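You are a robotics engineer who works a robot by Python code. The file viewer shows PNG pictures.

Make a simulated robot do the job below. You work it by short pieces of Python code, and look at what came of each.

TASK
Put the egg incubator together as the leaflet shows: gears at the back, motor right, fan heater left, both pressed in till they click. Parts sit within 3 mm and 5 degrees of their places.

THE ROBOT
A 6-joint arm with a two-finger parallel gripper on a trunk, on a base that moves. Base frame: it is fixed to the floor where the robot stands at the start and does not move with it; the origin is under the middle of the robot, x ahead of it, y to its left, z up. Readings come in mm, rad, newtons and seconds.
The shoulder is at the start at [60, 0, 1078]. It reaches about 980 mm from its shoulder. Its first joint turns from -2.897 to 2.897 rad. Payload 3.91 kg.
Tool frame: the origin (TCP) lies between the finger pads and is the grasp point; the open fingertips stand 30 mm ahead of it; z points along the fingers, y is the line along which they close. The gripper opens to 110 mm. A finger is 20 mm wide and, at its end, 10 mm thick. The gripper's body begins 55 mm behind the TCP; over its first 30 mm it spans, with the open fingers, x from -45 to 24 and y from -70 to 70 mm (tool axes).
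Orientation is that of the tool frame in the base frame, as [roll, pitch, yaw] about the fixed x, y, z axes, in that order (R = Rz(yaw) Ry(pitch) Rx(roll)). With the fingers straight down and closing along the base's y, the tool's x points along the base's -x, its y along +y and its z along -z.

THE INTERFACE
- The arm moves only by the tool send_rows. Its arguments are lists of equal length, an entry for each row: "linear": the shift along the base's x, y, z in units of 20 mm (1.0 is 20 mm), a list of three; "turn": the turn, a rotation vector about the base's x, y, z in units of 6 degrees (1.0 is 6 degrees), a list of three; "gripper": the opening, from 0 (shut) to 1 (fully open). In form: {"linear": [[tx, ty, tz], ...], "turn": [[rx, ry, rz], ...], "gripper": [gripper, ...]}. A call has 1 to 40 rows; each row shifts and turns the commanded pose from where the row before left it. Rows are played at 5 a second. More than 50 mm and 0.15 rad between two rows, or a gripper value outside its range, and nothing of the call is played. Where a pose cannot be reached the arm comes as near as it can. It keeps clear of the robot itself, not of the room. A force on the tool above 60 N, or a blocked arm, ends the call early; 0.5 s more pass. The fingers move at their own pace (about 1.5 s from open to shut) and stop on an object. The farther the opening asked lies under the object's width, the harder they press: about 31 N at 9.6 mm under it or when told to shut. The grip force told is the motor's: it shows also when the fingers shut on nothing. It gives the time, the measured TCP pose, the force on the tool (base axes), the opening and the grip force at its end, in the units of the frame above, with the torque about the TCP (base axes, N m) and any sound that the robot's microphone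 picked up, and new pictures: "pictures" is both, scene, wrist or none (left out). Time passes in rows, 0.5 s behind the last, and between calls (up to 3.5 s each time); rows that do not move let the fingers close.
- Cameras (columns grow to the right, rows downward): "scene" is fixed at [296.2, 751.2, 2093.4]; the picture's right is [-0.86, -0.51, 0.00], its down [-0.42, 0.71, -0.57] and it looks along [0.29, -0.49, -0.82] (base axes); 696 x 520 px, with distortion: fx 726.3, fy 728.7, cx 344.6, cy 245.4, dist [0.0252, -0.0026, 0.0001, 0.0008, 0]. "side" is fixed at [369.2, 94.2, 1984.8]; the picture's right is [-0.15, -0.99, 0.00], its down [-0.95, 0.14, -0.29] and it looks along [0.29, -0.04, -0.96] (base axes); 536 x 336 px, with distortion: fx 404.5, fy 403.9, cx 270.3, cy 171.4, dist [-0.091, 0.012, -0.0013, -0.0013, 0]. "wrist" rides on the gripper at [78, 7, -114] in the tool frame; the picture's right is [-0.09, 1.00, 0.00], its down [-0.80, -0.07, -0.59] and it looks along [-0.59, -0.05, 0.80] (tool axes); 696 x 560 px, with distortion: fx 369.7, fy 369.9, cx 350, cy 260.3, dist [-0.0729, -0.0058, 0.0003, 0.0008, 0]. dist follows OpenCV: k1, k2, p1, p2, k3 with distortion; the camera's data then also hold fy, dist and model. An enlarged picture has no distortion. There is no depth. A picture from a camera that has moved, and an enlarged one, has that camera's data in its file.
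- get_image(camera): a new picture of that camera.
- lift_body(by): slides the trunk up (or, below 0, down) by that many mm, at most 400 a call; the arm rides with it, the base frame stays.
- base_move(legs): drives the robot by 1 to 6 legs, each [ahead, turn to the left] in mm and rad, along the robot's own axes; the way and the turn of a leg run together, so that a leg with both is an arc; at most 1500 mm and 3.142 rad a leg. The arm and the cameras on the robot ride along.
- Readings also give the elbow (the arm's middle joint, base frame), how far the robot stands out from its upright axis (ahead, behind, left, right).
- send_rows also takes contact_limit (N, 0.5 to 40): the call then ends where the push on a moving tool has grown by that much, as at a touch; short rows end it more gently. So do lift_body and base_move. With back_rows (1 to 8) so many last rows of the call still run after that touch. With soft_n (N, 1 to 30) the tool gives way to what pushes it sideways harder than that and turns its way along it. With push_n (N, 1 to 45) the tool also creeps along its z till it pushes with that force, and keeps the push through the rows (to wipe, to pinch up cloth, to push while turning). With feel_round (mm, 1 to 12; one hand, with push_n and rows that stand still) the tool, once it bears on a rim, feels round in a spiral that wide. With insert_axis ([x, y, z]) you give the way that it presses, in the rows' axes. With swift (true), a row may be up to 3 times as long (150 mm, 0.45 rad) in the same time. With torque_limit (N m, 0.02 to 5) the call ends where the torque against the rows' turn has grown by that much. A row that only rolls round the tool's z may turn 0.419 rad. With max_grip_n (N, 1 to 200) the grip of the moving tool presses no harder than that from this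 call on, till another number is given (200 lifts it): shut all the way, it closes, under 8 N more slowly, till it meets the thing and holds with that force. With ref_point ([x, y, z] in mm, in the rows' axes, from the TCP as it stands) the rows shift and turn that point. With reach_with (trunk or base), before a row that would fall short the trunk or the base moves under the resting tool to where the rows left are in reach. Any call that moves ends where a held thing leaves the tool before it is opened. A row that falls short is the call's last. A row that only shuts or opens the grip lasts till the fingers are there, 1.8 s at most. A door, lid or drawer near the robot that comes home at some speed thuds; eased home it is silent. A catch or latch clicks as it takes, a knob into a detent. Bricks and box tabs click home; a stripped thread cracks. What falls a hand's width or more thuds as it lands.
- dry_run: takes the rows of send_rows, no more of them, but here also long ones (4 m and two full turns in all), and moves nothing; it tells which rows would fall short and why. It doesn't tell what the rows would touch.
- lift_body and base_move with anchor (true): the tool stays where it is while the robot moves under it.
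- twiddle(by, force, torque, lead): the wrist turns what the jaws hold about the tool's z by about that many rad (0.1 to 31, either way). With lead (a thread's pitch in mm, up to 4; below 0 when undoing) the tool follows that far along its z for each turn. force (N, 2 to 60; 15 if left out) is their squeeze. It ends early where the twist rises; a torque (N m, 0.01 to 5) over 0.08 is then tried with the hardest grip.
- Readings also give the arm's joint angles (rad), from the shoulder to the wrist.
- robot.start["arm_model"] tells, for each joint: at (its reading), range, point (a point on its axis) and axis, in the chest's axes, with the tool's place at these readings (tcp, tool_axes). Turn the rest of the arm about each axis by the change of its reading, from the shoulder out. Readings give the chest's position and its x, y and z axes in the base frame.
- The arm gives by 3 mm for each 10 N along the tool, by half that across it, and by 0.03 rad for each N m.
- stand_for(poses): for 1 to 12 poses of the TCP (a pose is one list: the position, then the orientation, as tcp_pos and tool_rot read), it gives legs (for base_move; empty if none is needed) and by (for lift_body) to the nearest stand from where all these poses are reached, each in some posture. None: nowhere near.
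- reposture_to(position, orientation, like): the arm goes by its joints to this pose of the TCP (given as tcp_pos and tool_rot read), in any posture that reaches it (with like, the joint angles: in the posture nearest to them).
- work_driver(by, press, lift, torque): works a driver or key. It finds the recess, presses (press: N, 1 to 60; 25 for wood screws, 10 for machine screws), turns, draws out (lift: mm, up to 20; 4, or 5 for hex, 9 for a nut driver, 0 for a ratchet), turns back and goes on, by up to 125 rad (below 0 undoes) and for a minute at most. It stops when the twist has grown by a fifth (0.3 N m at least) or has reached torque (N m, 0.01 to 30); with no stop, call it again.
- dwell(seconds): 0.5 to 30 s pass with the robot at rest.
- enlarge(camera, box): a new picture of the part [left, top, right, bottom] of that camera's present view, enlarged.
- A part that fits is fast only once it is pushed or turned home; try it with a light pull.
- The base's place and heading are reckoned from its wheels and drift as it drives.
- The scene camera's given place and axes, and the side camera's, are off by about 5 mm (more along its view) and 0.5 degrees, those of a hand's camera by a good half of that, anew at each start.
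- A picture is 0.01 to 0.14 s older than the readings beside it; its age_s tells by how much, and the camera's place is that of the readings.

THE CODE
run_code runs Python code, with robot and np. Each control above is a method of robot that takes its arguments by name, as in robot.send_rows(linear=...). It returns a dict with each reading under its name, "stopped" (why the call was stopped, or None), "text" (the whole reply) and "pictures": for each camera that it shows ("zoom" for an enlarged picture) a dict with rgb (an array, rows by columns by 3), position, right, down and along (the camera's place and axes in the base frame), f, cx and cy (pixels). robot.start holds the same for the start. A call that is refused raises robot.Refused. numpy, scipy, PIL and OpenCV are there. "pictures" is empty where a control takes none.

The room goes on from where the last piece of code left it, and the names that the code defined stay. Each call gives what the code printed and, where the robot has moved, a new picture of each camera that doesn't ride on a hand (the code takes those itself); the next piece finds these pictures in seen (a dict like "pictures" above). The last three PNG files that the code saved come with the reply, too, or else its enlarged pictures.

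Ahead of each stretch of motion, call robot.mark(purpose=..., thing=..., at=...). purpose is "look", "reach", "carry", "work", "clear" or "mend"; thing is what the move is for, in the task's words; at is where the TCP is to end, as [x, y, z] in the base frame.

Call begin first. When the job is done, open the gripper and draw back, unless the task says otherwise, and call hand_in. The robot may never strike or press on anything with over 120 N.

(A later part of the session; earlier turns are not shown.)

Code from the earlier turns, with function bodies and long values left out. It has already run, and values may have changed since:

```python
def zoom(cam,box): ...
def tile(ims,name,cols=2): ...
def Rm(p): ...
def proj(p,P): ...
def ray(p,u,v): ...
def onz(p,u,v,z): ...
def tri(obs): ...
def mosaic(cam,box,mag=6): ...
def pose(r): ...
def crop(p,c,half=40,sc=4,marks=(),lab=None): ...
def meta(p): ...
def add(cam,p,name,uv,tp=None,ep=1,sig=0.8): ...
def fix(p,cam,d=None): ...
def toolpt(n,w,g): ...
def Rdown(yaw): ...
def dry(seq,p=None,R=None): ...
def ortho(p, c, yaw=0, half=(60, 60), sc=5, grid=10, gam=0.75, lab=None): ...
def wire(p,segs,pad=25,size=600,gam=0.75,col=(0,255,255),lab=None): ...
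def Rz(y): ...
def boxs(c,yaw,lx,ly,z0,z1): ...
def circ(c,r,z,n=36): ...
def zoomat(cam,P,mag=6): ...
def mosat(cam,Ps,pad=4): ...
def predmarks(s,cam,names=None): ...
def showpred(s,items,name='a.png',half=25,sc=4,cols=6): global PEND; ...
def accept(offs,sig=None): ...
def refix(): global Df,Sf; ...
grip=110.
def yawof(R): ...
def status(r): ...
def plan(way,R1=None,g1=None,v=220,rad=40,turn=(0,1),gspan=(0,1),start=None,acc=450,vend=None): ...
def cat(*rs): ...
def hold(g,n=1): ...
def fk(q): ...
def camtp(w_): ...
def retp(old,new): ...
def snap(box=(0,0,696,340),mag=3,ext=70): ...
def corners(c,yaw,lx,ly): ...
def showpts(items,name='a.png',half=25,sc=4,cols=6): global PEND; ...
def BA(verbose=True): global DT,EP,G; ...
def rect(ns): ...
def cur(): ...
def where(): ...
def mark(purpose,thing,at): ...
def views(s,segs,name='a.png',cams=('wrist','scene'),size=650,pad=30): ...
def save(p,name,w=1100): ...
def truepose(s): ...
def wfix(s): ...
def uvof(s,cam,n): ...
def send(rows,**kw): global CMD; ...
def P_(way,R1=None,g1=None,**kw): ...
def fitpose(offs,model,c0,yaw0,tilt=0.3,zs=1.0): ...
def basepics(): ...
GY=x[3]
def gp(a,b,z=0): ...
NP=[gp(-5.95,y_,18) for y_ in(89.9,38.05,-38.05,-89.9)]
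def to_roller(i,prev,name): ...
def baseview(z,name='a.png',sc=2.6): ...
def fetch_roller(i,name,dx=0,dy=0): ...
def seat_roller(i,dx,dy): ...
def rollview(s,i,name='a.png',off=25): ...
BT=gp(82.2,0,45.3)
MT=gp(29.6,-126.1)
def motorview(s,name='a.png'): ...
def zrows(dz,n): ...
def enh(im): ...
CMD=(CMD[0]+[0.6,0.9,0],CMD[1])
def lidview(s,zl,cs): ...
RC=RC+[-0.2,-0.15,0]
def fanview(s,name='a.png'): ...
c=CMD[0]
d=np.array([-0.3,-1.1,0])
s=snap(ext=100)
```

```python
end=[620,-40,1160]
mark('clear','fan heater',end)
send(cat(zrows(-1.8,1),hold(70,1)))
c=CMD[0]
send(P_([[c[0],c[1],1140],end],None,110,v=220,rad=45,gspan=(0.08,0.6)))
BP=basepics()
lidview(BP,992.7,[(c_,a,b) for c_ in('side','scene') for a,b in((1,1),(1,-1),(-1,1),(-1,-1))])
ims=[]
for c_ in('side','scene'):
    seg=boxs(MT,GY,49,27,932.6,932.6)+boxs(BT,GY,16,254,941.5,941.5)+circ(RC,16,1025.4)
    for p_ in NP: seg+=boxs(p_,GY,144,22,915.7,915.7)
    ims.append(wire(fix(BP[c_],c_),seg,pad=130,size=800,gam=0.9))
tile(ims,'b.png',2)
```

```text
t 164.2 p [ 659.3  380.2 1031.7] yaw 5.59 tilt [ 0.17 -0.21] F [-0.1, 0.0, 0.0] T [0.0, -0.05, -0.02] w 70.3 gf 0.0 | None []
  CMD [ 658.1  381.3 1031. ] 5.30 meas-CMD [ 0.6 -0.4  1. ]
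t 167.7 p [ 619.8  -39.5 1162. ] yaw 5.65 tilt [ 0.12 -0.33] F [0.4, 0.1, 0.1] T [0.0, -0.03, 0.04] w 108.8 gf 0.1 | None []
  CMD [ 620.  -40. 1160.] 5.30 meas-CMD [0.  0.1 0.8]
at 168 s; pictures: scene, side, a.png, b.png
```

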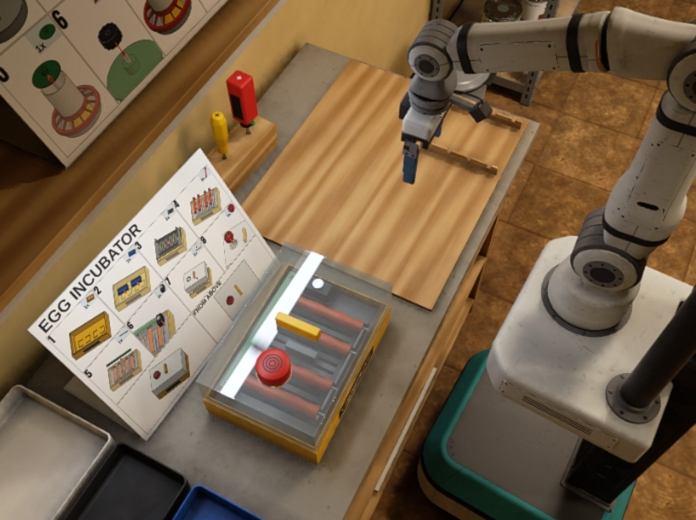

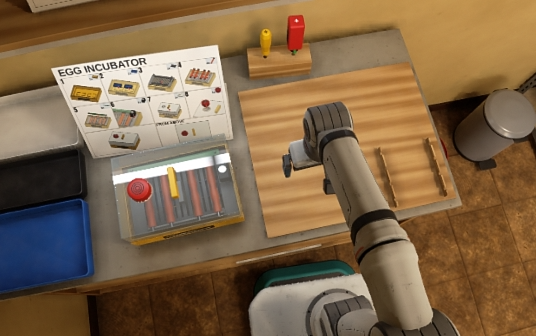

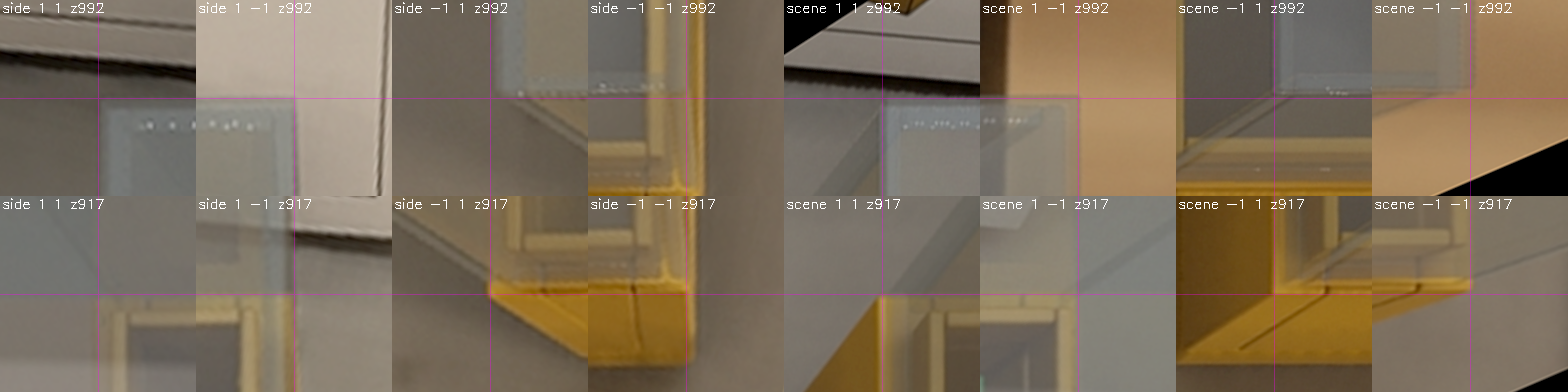

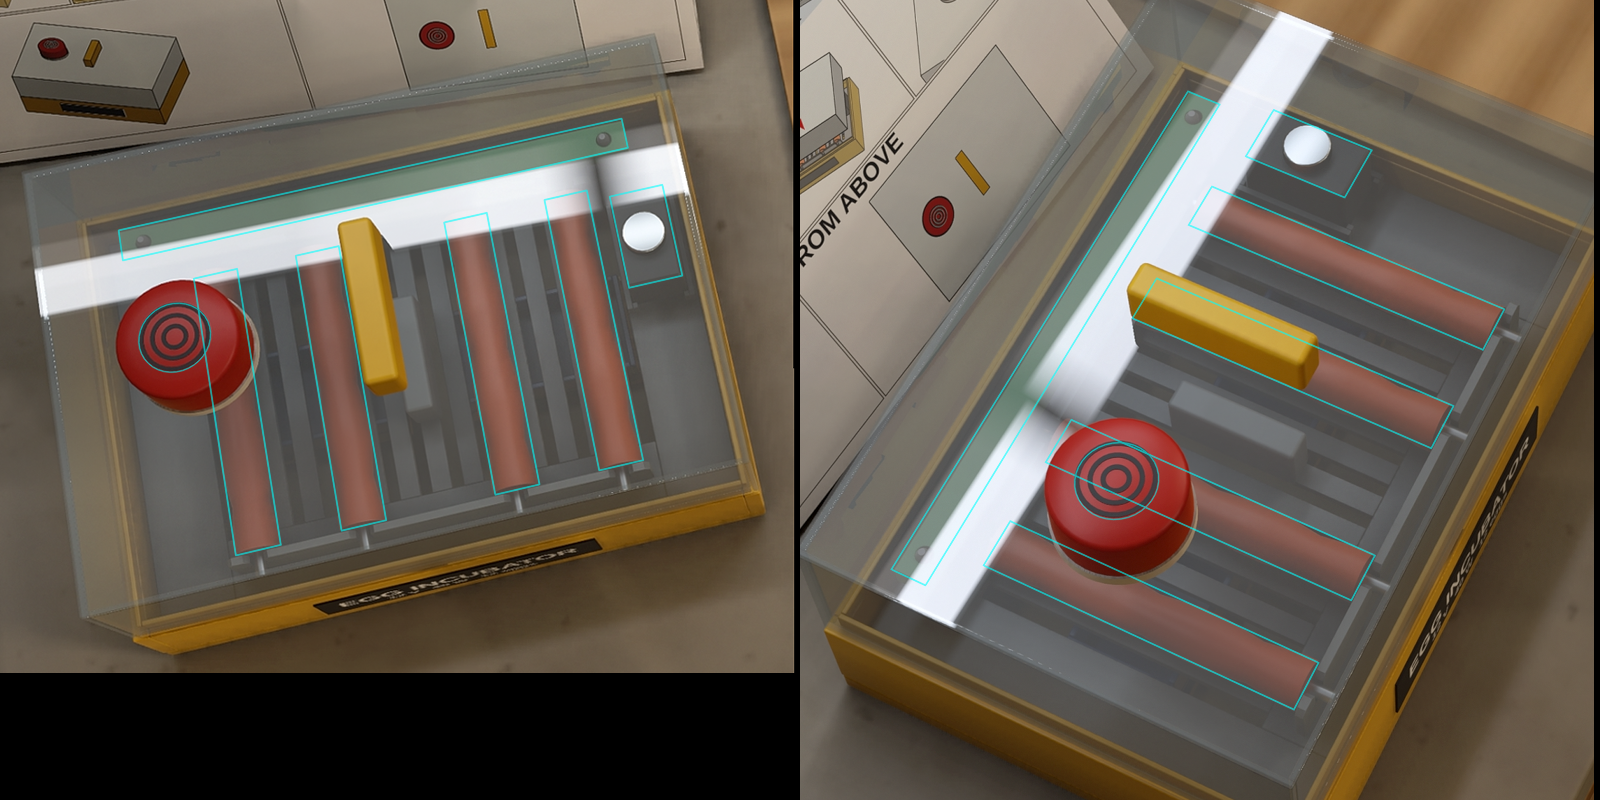

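Request:
hand_in()

```text
Handed in.
```

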